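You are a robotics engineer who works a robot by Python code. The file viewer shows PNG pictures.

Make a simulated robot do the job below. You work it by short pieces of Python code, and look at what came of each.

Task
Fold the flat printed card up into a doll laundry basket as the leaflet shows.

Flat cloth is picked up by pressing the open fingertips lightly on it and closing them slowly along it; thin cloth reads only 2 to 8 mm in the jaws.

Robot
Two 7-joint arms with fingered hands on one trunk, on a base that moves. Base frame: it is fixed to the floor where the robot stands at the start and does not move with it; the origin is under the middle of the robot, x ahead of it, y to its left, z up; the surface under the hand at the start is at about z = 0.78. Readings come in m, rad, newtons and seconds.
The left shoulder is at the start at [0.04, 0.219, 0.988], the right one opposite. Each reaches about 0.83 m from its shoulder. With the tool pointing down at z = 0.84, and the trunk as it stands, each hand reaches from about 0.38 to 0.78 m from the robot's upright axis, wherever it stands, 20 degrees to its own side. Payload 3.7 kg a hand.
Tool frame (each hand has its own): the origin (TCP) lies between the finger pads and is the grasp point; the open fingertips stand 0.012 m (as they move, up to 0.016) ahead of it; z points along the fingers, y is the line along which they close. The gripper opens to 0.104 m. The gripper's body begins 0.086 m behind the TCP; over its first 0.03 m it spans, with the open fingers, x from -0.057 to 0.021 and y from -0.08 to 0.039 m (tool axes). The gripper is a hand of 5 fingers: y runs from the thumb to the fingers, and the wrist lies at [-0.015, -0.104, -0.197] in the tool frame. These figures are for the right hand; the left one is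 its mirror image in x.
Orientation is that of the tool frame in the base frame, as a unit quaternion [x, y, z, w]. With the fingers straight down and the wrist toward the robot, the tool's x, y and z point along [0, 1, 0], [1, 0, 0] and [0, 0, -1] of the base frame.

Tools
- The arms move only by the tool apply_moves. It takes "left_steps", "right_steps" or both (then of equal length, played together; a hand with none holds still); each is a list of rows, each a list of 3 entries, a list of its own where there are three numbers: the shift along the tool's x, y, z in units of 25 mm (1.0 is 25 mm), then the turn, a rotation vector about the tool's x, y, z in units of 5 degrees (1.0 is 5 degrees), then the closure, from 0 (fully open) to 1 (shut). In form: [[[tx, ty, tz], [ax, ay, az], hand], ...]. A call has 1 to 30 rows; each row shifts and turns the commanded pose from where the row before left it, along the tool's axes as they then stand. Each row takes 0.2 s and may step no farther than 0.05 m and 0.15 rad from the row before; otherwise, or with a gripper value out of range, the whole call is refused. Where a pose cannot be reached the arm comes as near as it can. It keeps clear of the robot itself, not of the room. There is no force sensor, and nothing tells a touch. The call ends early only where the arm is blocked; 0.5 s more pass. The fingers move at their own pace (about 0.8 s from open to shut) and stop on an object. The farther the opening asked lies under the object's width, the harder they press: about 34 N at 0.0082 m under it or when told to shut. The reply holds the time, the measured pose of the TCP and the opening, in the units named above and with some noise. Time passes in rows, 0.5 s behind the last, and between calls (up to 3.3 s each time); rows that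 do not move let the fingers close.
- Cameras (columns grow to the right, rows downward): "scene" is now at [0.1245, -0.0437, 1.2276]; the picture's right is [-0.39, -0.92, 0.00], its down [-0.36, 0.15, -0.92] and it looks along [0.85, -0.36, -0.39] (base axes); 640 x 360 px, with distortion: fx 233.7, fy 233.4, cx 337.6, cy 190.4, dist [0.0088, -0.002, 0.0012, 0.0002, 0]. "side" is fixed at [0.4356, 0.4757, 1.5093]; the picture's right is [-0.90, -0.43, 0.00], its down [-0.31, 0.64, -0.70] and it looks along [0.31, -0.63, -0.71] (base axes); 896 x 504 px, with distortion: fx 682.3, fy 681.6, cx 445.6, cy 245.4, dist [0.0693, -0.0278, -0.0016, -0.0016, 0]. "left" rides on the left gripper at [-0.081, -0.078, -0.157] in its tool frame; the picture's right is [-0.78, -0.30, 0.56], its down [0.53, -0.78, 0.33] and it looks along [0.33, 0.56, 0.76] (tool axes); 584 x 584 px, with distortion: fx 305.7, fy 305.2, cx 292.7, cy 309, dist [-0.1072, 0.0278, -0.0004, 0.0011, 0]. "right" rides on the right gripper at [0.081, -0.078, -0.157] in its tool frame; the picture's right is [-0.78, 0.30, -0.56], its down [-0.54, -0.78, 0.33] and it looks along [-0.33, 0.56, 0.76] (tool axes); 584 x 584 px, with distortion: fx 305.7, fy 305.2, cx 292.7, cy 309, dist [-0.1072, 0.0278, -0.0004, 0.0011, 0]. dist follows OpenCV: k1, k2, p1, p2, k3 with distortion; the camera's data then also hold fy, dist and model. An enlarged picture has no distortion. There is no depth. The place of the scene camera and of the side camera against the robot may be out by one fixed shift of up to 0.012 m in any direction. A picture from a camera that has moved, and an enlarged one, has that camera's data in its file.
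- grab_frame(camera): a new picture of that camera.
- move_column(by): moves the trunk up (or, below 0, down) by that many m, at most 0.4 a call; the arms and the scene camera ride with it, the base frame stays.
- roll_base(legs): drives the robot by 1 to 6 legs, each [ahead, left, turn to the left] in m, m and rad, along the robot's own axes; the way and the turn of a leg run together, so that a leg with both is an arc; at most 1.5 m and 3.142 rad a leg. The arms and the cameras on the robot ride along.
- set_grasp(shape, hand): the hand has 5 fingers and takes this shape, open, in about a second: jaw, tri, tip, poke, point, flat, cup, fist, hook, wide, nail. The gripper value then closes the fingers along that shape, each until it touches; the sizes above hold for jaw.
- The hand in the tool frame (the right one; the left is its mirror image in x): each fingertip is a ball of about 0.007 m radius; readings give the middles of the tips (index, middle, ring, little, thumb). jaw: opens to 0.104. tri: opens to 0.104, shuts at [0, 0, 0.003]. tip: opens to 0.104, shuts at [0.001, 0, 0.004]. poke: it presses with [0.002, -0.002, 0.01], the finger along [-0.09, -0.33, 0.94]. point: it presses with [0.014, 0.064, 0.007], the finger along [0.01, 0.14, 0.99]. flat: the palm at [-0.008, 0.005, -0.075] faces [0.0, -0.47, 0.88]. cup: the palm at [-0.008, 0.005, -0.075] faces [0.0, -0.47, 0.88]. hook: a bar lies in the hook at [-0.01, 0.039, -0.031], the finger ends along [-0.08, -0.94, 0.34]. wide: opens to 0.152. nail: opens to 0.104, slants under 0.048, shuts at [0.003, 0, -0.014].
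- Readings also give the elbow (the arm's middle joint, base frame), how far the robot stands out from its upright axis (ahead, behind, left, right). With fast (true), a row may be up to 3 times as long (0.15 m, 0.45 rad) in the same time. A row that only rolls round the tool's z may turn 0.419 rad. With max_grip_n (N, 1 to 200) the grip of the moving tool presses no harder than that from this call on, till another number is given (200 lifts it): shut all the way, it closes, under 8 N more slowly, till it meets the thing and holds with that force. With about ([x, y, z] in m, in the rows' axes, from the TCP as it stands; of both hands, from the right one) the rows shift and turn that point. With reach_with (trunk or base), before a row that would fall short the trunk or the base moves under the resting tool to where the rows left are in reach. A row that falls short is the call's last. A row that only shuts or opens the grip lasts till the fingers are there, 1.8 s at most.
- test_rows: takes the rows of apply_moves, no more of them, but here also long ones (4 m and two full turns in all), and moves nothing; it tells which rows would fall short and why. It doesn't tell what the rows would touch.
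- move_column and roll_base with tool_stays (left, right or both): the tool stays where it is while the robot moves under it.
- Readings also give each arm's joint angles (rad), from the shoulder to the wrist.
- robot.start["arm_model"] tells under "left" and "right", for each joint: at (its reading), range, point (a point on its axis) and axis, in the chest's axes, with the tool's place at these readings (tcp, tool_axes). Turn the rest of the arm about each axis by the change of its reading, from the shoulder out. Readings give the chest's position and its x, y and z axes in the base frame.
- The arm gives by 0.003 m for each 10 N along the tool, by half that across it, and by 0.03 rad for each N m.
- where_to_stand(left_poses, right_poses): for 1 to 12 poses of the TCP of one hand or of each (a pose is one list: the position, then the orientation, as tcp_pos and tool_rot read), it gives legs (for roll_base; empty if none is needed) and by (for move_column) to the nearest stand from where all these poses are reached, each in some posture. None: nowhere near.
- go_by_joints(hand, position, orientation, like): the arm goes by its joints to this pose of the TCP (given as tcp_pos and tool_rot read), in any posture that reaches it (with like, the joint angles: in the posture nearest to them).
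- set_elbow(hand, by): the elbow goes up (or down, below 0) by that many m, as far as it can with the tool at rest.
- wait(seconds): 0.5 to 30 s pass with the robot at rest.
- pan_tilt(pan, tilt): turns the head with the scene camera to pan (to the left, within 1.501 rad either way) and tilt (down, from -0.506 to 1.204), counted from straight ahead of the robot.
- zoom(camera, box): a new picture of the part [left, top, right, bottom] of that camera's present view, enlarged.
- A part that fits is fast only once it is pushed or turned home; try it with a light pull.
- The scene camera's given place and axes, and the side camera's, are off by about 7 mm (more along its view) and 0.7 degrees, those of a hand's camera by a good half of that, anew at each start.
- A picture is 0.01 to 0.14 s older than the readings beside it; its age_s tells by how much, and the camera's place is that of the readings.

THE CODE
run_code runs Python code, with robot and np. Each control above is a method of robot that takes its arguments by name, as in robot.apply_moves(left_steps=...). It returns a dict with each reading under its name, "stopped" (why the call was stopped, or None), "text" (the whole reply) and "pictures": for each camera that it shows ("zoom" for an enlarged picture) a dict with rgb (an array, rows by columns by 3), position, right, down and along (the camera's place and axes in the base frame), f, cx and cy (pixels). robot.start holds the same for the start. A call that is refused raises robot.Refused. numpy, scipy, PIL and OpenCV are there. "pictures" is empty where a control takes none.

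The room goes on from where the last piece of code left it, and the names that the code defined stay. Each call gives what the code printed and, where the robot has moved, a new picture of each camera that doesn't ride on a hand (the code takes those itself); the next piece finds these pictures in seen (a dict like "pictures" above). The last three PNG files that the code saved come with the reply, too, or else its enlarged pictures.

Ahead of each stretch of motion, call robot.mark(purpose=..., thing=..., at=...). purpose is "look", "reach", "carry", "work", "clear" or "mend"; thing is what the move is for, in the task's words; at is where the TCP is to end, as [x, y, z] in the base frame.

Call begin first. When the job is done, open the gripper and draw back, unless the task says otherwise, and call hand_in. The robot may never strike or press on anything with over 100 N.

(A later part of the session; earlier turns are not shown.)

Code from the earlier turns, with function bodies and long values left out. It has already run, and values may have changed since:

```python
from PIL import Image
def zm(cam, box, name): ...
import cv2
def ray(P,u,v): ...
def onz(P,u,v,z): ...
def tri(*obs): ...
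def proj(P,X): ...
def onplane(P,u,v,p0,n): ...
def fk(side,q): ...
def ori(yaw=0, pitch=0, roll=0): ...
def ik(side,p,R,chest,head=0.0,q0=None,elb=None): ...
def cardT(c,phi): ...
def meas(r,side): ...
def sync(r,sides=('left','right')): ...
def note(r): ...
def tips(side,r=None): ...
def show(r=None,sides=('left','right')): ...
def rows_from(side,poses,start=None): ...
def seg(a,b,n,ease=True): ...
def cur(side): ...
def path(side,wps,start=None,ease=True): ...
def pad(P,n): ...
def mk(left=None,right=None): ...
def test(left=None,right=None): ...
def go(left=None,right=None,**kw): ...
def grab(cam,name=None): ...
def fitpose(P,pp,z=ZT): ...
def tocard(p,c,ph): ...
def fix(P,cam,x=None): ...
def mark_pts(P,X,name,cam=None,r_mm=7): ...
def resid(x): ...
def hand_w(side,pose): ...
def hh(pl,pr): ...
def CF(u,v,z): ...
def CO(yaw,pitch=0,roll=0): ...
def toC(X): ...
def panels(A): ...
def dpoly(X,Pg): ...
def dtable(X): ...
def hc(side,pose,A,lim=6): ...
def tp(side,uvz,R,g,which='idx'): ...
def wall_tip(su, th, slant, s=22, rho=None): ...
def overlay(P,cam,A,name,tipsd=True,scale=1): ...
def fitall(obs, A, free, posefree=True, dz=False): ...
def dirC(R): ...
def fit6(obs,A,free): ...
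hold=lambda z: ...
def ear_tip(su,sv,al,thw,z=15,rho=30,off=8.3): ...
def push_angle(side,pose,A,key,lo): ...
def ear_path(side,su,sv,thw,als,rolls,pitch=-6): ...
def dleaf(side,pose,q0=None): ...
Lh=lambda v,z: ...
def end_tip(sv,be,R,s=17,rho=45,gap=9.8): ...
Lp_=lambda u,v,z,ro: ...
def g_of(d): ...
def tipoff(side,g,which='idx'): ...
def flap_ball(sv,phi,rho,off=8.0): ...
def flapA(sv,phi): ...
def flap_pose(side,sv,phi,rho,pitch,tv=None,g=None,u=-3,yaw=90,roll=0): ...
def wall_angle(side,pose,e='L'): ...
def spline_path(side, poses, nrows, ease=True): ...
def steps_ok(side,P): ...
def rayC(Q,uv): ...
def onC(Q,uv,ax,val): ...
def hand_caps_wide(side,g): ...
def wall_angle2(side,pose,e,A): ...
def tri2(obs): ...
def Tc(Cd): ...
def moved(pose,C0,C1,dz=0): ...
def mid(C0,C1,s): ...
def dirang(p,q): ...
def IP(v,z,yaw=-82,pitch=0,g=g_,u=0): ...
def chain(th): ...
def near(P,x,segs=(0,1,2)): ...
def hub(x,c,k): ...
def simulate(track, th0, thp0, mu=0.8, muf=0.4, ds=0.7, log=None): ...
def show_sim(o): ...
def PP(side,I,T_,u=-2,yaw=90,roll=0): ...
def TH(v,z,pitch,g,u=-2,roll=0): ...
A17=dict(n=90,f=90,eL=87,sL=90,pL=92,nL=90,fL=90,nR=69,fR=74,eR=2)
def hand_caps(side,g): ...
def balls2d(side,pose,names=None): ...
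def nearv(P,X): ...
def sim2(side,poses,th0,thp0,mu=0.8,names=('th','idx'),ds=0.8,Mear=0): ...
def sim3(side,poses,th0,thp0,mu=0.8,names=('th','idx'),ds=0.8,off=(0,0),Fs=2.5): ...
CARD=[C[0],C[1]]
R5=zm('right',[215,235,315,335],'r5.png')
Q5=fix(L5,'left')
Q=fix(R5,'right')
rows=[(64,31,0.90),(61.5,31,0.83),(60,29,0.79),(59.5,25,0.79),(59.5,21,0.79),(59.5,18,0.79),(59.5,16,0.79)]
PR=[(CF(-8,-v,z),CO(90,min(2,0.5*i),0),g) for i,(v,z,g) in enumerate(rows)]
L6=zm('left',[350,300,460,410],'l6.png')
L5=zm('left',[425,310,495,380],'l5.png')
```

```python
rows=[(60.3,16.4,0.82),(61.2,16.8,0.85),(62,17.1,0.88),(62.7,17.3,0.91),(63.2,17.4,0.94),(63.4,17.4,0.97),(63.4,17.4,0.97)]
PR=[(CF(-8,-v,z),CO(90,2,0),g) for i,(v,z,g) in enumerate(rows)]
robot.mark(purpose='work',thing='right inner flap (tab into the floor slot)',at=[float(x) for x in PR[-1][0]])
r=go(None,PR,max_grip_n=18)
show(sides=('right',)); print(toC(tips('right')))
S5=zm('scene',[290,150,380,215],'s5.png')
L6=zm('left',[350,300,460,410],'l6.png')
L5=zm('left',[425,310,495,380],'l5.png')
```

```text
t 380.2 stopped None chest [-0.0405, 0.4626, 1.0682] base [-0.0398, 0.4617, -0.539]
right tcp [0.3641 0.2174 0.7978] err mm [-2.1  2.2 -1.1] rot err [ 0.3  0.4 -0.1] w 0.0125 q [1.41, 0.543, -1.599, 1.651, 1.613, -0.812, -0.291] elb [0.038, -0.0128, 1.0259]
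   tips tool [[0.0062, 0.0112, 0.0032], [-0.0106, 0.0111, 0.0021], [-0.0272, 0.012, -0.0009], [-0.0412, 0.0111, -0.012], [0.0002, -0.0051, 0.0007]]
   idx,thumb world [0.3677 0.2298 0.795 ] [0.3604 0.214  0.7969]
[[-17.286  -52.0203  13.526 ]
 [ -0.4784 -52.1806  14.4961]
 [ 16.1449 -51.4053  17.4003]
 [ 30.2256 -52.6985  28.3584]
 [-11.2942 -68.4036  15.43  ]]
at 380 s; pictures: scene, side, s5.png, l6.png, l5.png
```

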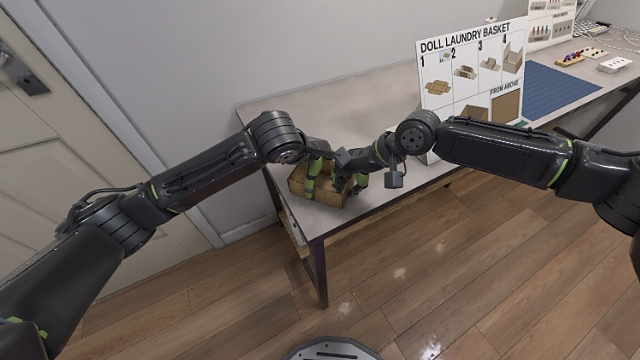

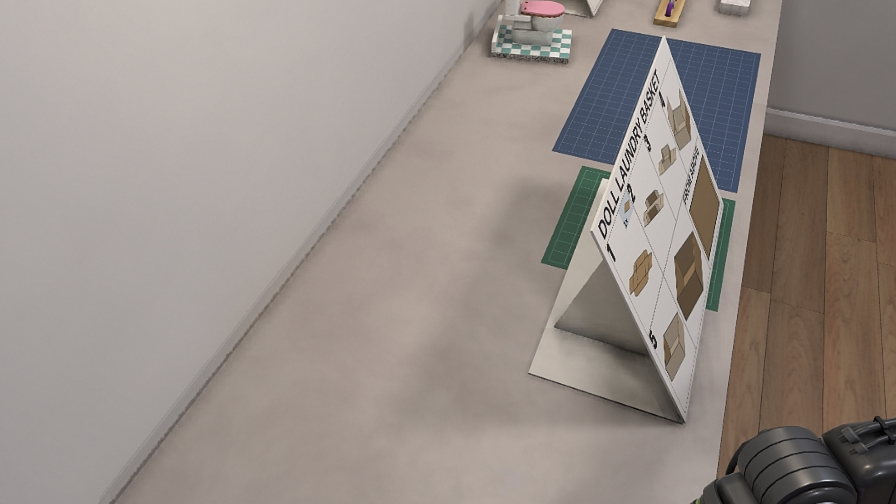

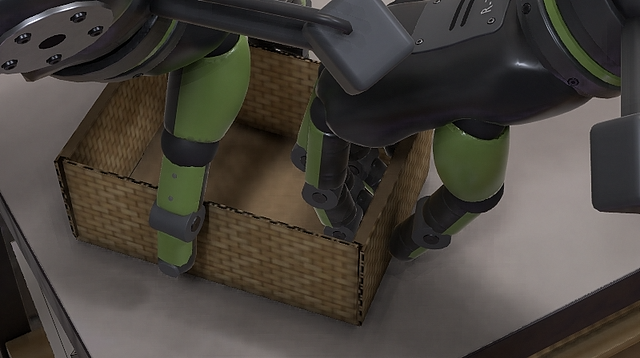

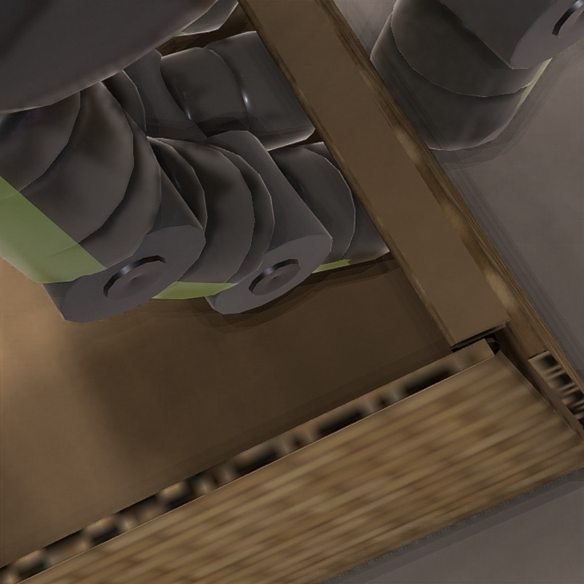

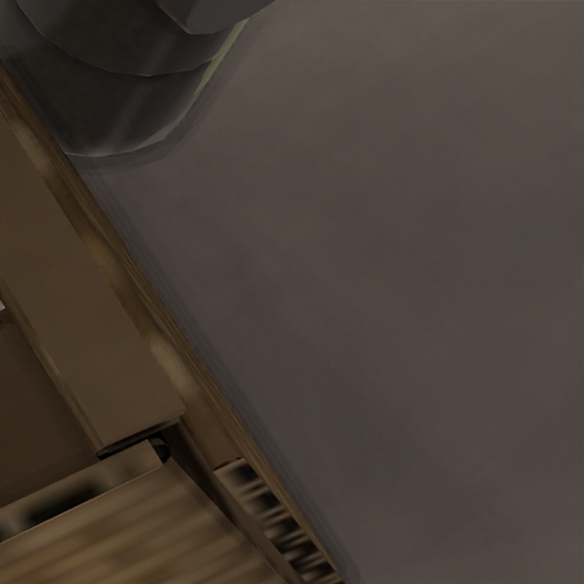

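```python
rows=[(63,15.8,0.97),(62.6,15,0.94),(62.3,15,0.91),(62,15.2,0.88),(62,15.8,0.84),(62,16.8,0.79),(62,18,0.73)]
PR=[(CF(-8,-v,z),CO(90,2,0),g) for i,(v,z,g) in enumerate(rows)]
print(hh(cur('left'),PR[-1]))
robot.mark(purpose='clear',thing='right inner flap (let go, tab in its slot)',at=[float(x) for x in PR[-1][0]])
r=go(None,PR,max_grip_n=10)
show(sides=('right',)); print(toC(tips('right')))
S5=zm('scene',[285,150,375,215],'s5.png')
L6=zm('left',[340,290,470,420],'l6.png')
L5=zm('left',[415,315,485,385],'l5.png')
```

```text
(20, 'idx1', 'lit1')
t 382.3 stopped None chest [-0.0406, 0.4626, 1.0682] base [-0.0398, 0.4617, -0.539]
right tcp [0.366  0.2168 0.7974] err mm [-1.2  0.6 -2.1] rot err [ 0.3  0.4 -0.1] w 0.027 q [1.41, 0.541, -1.597, 1.649, 1.611, -0.813, -0.29] elb [0.0448, -0.0142, 1.0264]
   tips tool [[0.0063, 0.0214, 0.0035], [-0.0101, 0.0215, 0.0046], [-0.027, 0.0203, -0.0004], [-0.0425, 0.0245, -0.0124], [0.0004, -0.0201, 0.0028]]
   idx,thumb world [0.3768 0.2365 0.7947] [0.3515 0.203  0.7939]
[[-15.6035 -40.897   13.1708]
 [  0.788  -40.7827  11.952 ]
 [ 17.7227 -42.174   16.7819]
 [ 33.3184 -38.4026  28.8002]
 [ -9.7664 -82.4052  12.427 ]]
at 382 s; pictures: scene, side, s5.png, l6.png, l5.png
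```

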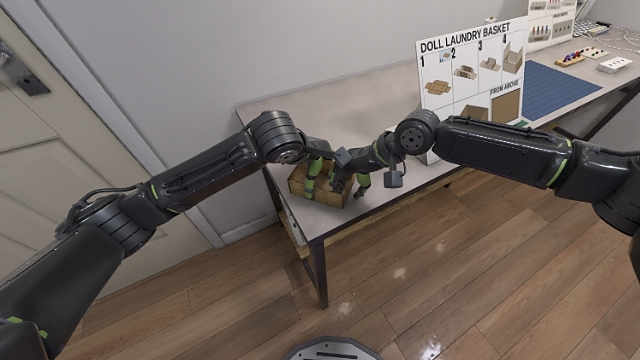

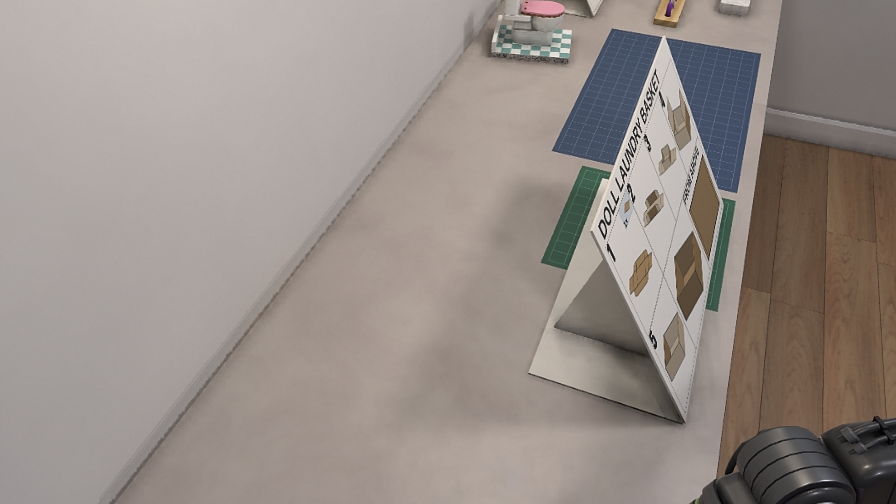

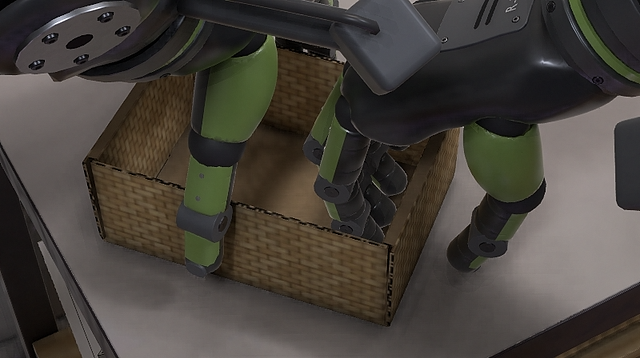

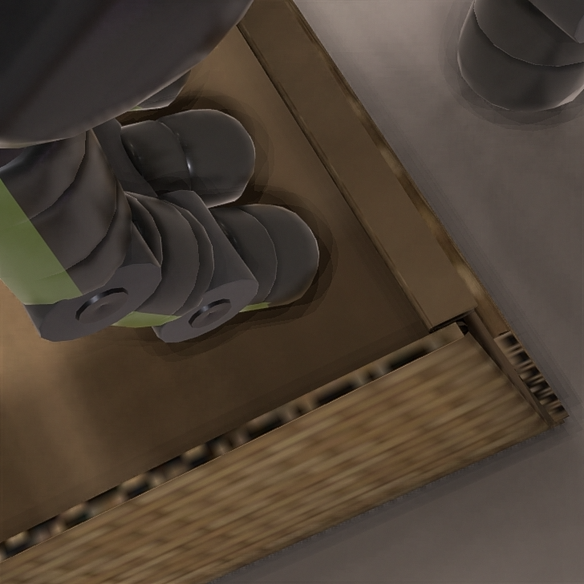

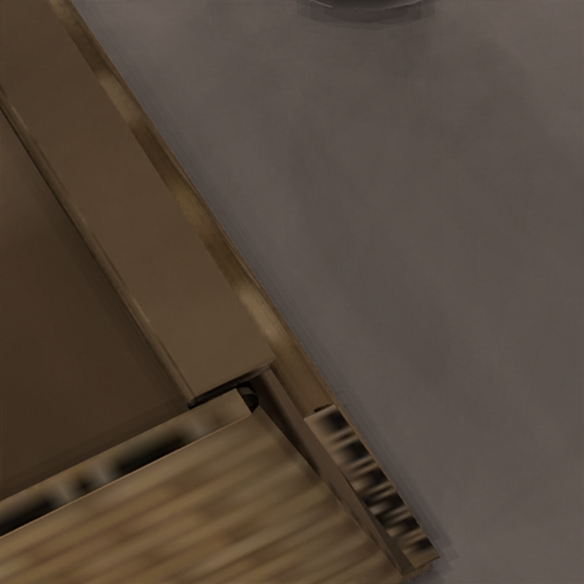

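```python
oldC=CARD
l0=cur('left'); r0=cur('right'); up=np.array([0,0,1.])
Lp=[l0,(l0[0]+up*0.003,l0[1],0.14),(l0[0]+up*0.025,l0[1],0.04),(l0[0]+up*0.055,l0[1],0.0),(CF(-15,60,122),l0[1],0.0),(CF(-35,105,140),l0[1],0.0)]
Rp=[r0,(CF(-8.5,-62,40),r0[1],0.70),(CF(-9,-63,72),r0[1],0.62),(CF(-20,-90,108),CO(90,5,0),0.3),(CF(-55,-160,140),CO(90,10,0),0.0)]
N=16
PL=spline_path('left',Lp,N); PR=spline_path('right',Rp,N)
print(steps_ok('left',PL),steps_ok('right',PR))
A18=dict(n=92,f=92,eL=88,sL=90,pL=92,nL=90,fL=90,nR=90,fR=90,eR=90,sR=90,pR=90)
CARD=[oldC[0]+np.array([0.003,0.0045]),oldC[1]]
for a,b in zip(PL,PR): print(np.round(toC(a[0])),round(a[2],2),np.round(toC(b[0])),round(b[2],2),hh(a,b)[0],hc('left',a,A18,4),hc('right',b,A18,4),dleaf('right',b)[0])
print(robot.test_rows(**mk(PL,PR))['text'])
```

```text
[0.016 0.   ] [0.016 0.016]
[ 5.  9. 34.] 0.17 [ -7. -67.  25.] 0.72 18 {'n': ('th2', 2.0)} {'f': ('lit3', 0.9)} 173
[ 5.  9. 38.] 0.11 [ -7. -67.  34.] 0.71 16 {} {'f': ('lit3', 2.0)} 175
[ 5.  9. 48.] 0.06 [ -7. -67.  44.] 0.69 16 {} {} 178
[ 5.  9. 61.] 0.03 [ -8. -68.  56.] 0.67 17 {} {} 181
[ 5.  9. 73.] 0.01 [ -8. -68.  69.] 0.63 17 {} {} 185
[ 5.  9. 86.] 0.0 [ -9. -71.  81.] 0.57 20 {} {} 188
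[ 4. 12. 95.] 0.0 [-12. -79.  93.] 0.46 32 {} {} 192
[ -0.  22. 104.] 0.0 [-17. -90. 103.] 0.35 52 {} {} 197
[ -6.  35. 112.] 0.0 [ -21. -100.  111.] 0.27 69 {} {} 201
[-11.  48. 118.] 0.0 [ -26. -110.  119.] 0.2 80 {} {} 206
[-16.  59. 124.] 0.0 [ -31. -120.  125.] 0.15 93 {} {} 210
[-20.  69. 129.] 0.0 [ -36. -131.  130.] 0.1 107 {} {} 215
[-24.  78. 133.] 0.0 [ -41. -141.  134.] 0.06 122 {} {} 219
[-28.  87. 136.] 0.0 [ -46. -150.  137.] 0.03 137 {} {} 223
[-31.  94. 138.] 0.0 [ -50. -159.  139.] 0.01 149 {} {} 227
[-34. 100. 140.] 0.0 [ -54. -165.  140.] 0.0 160 {} {} 231
every row is in reach
left fingertips at the last pose, as now bent (base frame): [[0.506, 0.304, 0.923], [0.519, 0.315, 0.922], [0.53, 0.326, 0.925], [0.54, 0.339, 0.946], [0.423, 0.398, 0.92]]
right fingertips at the last pose, as now bent (base frame): [[0.275, 0.2, 0.92], [0.287, 0.188, 0.92], [0.297, 0.176, 0.924], [0.309, 0.166, 0.936], [0.25, 0.166, 0.914]]
at 382 s; pictures: scene, side
```

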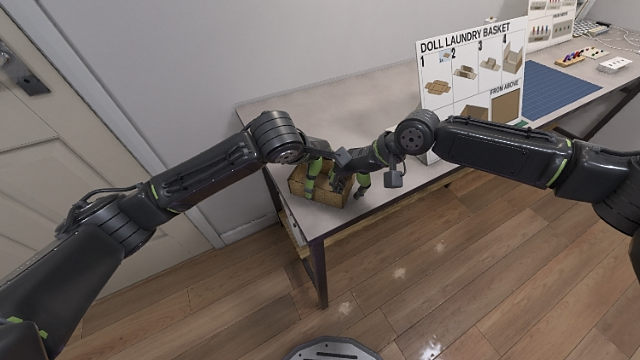

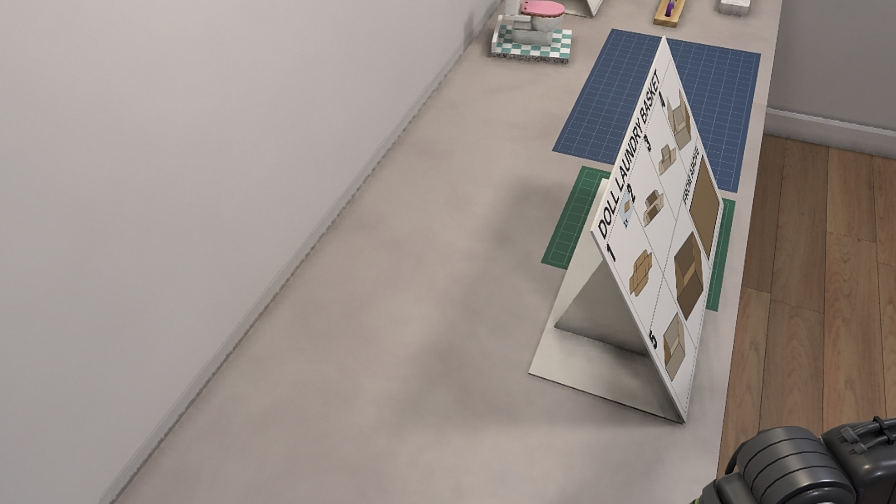

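```python
CARD=oldC
Rp=[r0,(CF(-11,-62,27),r0[1],0.72),(CF(-12,-62,48),r0[1],0.69),(CF(-12,-63,72),r0[1],0.62),(CF(-22,-90,108),CO(90,5,0),0.3),(CF(-55,-160,140),CO(90,10,0),0.0)]
PR=spline_path('right',Rp,N); print(steps_ok('right',PR),min(hh(a,b)[0] for a,b in zip(PL,PR)))
robot.mark(purpose='clear',thing='doll laundry basket (let go and draw back)',at=[float(x) for x in PR[-1][0]])
r=go(PL,PR)
show()
S5=zm('scene',[280,150,375,215],'s5.png')
L3=robot.grab_frame(camera='left')['pictures']['left']; Image.fromarray(L3['rgb']).save('l3.png')
R3=robot.grab_frame(camera='right')['pictures']['right']; Image.fromarray(R3['rgb']).save('r3.png')
```

```text
[0.016 0.016] 17
t 386.4 stopped None chest [-0.0414, 0.463, 1.0705] base [-0.0398, 0.4617, -0.539]
left tcp [0.4673 0.3539 0.9219] err mm [1.1 0.5 0.4] rot err [0.2 0.3 0.2] w 0.1519 q [1.08, 0.766, -0.78, 2.044, 0.942, -1.607, 0.698] elb [0.4009, 0.6962, 0.9687]
   tips tool [[-0.0057, 0.0815, -0.0138], [0.0113, 0.083, -0.0134], [0.0272, 0.083, -0.0174], [0.0456, 0.0764, -0.0349], [-0.0001, -0.0841, -0.0148]]
   idx,thumb world [0.5197 0.2918 0.9381] [0.4084 0.4145 0.9342]
right tcp [0.2637 0.1799 0.9206] err mm [-1.  -0.2 -0.9] rot err [0.1 0.  0.1] w 0.0982 q [1.522, 0.97, -1.421, 2.056, 1.829, -0.887, -0.318] elb [-0.0842, -0.0592, 1.0651]
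   tips tool [[0.0063, 0.0568, 0.0029], [-0.0117, 0.0595, 0.0042], [-0.0282, 0.0596, 0.0002], [-0.0428, 0.0566, -0.0192], [-0.0001, -0.059, 0.0025]]
   idx,thumb world [0.299  0.2244 0.9276] [0.2231 0.1389 0.9079]
at 386 s; pictures: scene, side, s5.png, l3.png, r3.png
```

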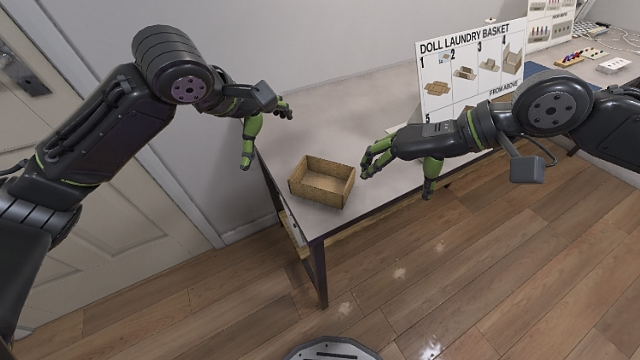

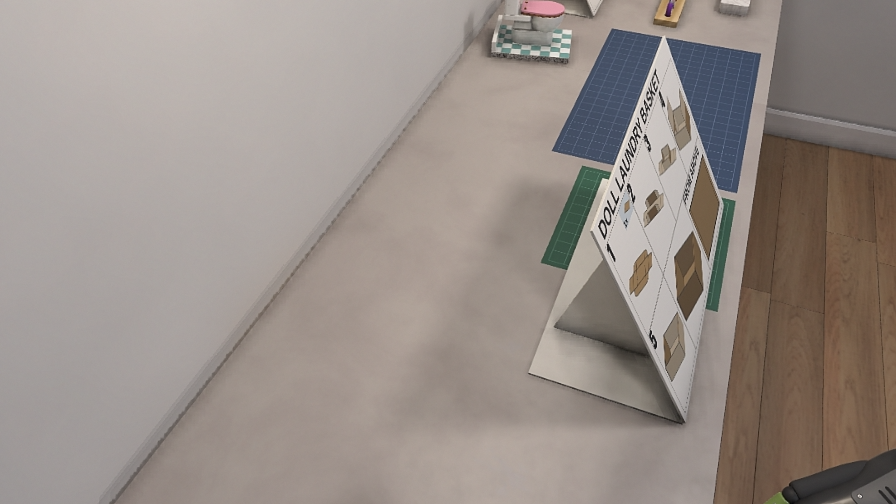

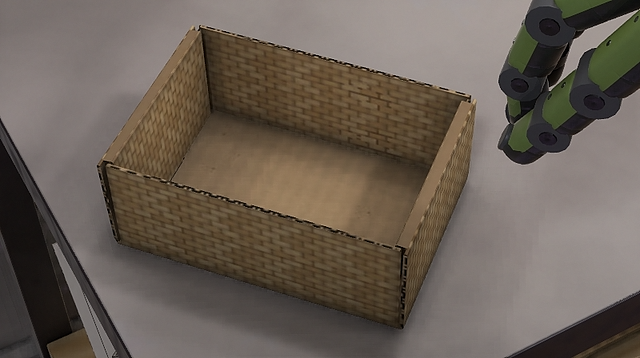

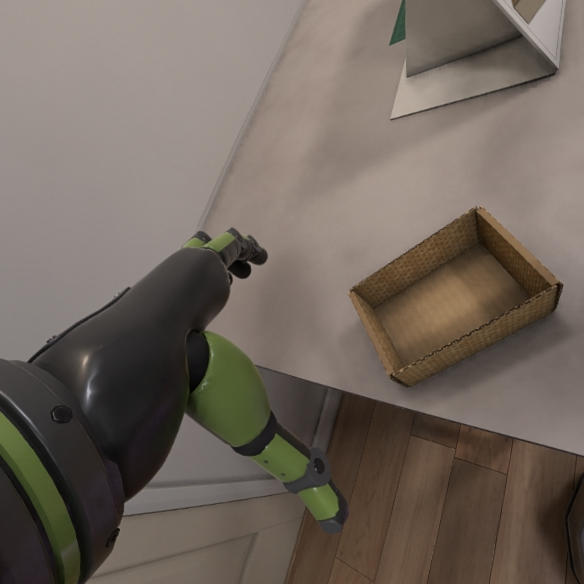

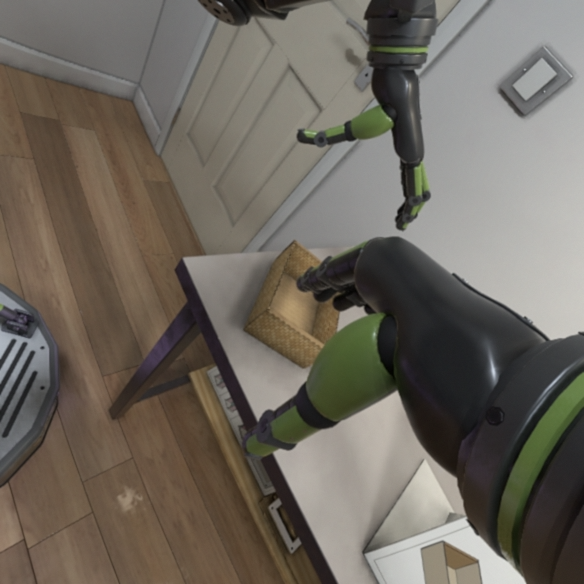

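```python
La=zm('left',[335,180,575,420],'la.png'); Sa=zm('scene',[280,150,375,215],'sa.png')
r=note(robot.wait(seconds=10))
Lb=zm('left',[335,180,575,420],'lb.png'); Sb=zm('scene',[280,150,375,215],'sb.png')
Lc=zm('left',[460,200,570,310],'lc.png')
for a,b in ((La,Lb),(Sa,Sb)):
    g=lambda p:cv2.GaussianBlur(cv2.cvtColor(p['rgb'],cv2.COLOR_RGB2GRAY),(5,5),0).astype(np.float32)
    fl=cv2.calcOpticalFlowFarneback(g(a),g(b),None,0.5,3,25,3,5,1.2,0); m=np.linalg.norm(fl,axis=2)[100:-60,100:-100]
    print('shift px: median',np.median(m).round(2),'99%',np.percentile(m,99).round(2))
```

```text
shift px: median 0.03 99% 0.38
shift px: median 0.03 99% 0.31
at 396 s; pictures: scene, side, lb.png, sb.png, lc.png
```

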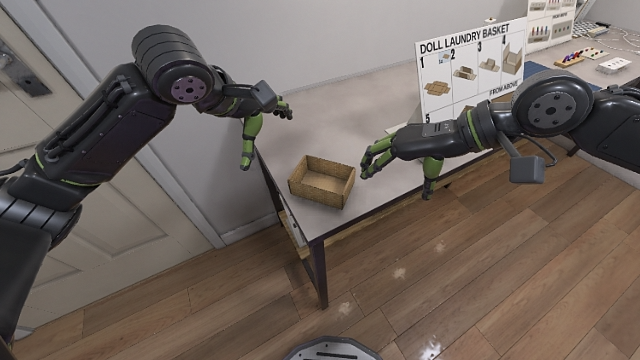

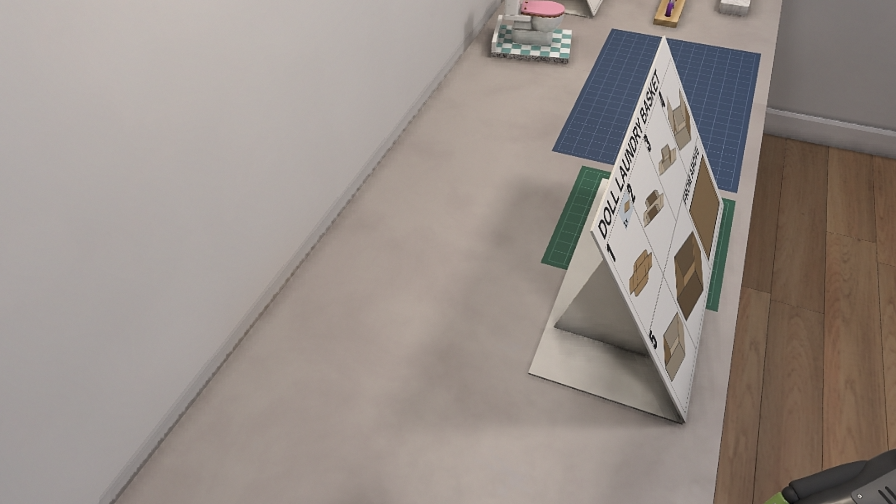

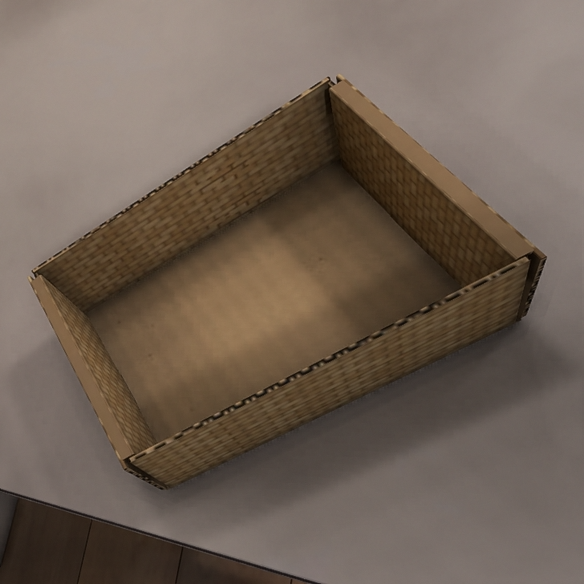

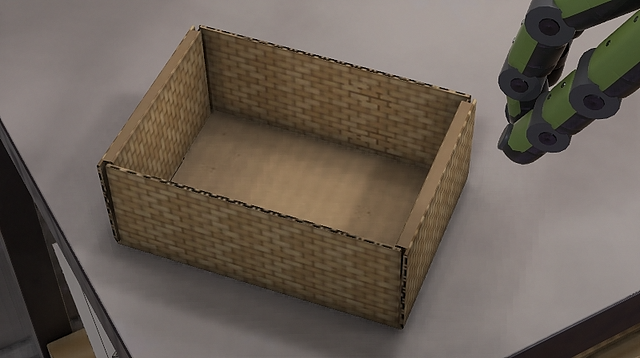

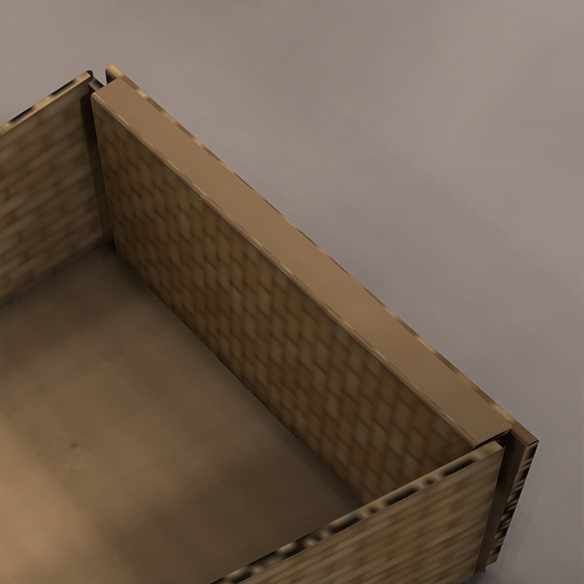

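```python
obs=[('left',Lb,'f',3,(329,79)),('left',Lb,'f',2,(35,270)),('left',Lb,'n',3,(529,258)),('left',Lb,'n',2,(131,460)),('left',Lb,'eR',3,(544,257)),('left',Lb,'eR',2,(339,76)),('left',Lb,'eR',0,(523,317)),('left',Lb,'eL',3,(124,465)),('left',Lb,'eL',2,(29,278)),('left',Lb,'eL',0,(163,488)),
('scene',Sb,'n',3,(401,250)),('scene',Sb,'n',2,(108,163)),('scene',Sb,'f',2,(201,27)),('scene',Sb,'f',3,(470,96)),('scene',Sb,'eR',0,(402,327)),('scene',Sb,'eL',0,(117,243)),('scene',Sb,'eL',3,(99,166)),('scene',Sb,'eR',2,(476,102))]
C,B=fitall(obs,A18,['n','f','eL','eR'])
C1,B1=fitall(obs[:10],A18,['n','f','eL','eR'])
CARD=[C1[0],C1[1]]
Q=fix(Lb,'left'); print('right flap foot',onC(Q,(342,165),2,0.3),onC(Q,(460,284),2,0.3),'left flap foot',onC(Q,(85,317),2,0.3),onC(Q,(153,440),2,0.3))
print('tray centre',CARD, 'table margin mm',np.round([-dtable(np.array([np.r_[CF(u,v,0)[:2],0.70]]))[0]*1000 for u in (-47,47) for v in (-68,68)]))
```

```text
pose [421.506  258.2513 -46.6385] {'n': 93.2, 'f': 87.2, 'eL': 88.2, 'eR': 88.8} res [-1.4 -0.3 -0.2 -0.8 -2.5 -0.3  0.2 -1.5 -1.  -1.1 -0.2 -0.9 -2.3  0.5 -0.2  0.1 -0.3 -1.   2.2 -0.7 -0.7  3.1  0.4  3.2  1.3  1.5  0.2  2.7 -1.2
  2.8  1.1  1.2 -0.4  1.2 -0.3  1.3]
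pose [420.9111 258.4769 -46.7401] {'n': 92.5, 'f': 87.7, 'eL': 87.8, 'eR': 89.3} res [-0.1  0.2  0.5 -0.3 -0.7  0.9  0.9 -0.6 -0.6 -0.3  0.3 -0.4 -1.2  1.1 -0.   0.6 -0.1 -0.7  2.7 -0.4]
right flap foot [ 41.8 -61.6   0.3] [-26.3 -61.7   0.3] left flap foot [42.9 64.3  0.3] [-26.2  63.7   0.3]
tray centre [array([0.4209, 0.2585]), np.float64(-46.740058083124154)] table margin mm [33. 17. 80. 80.]
at 396 s; pictures: none, as the robot has not moved
```

Request:
hand_in()

```text
Handed in.
```

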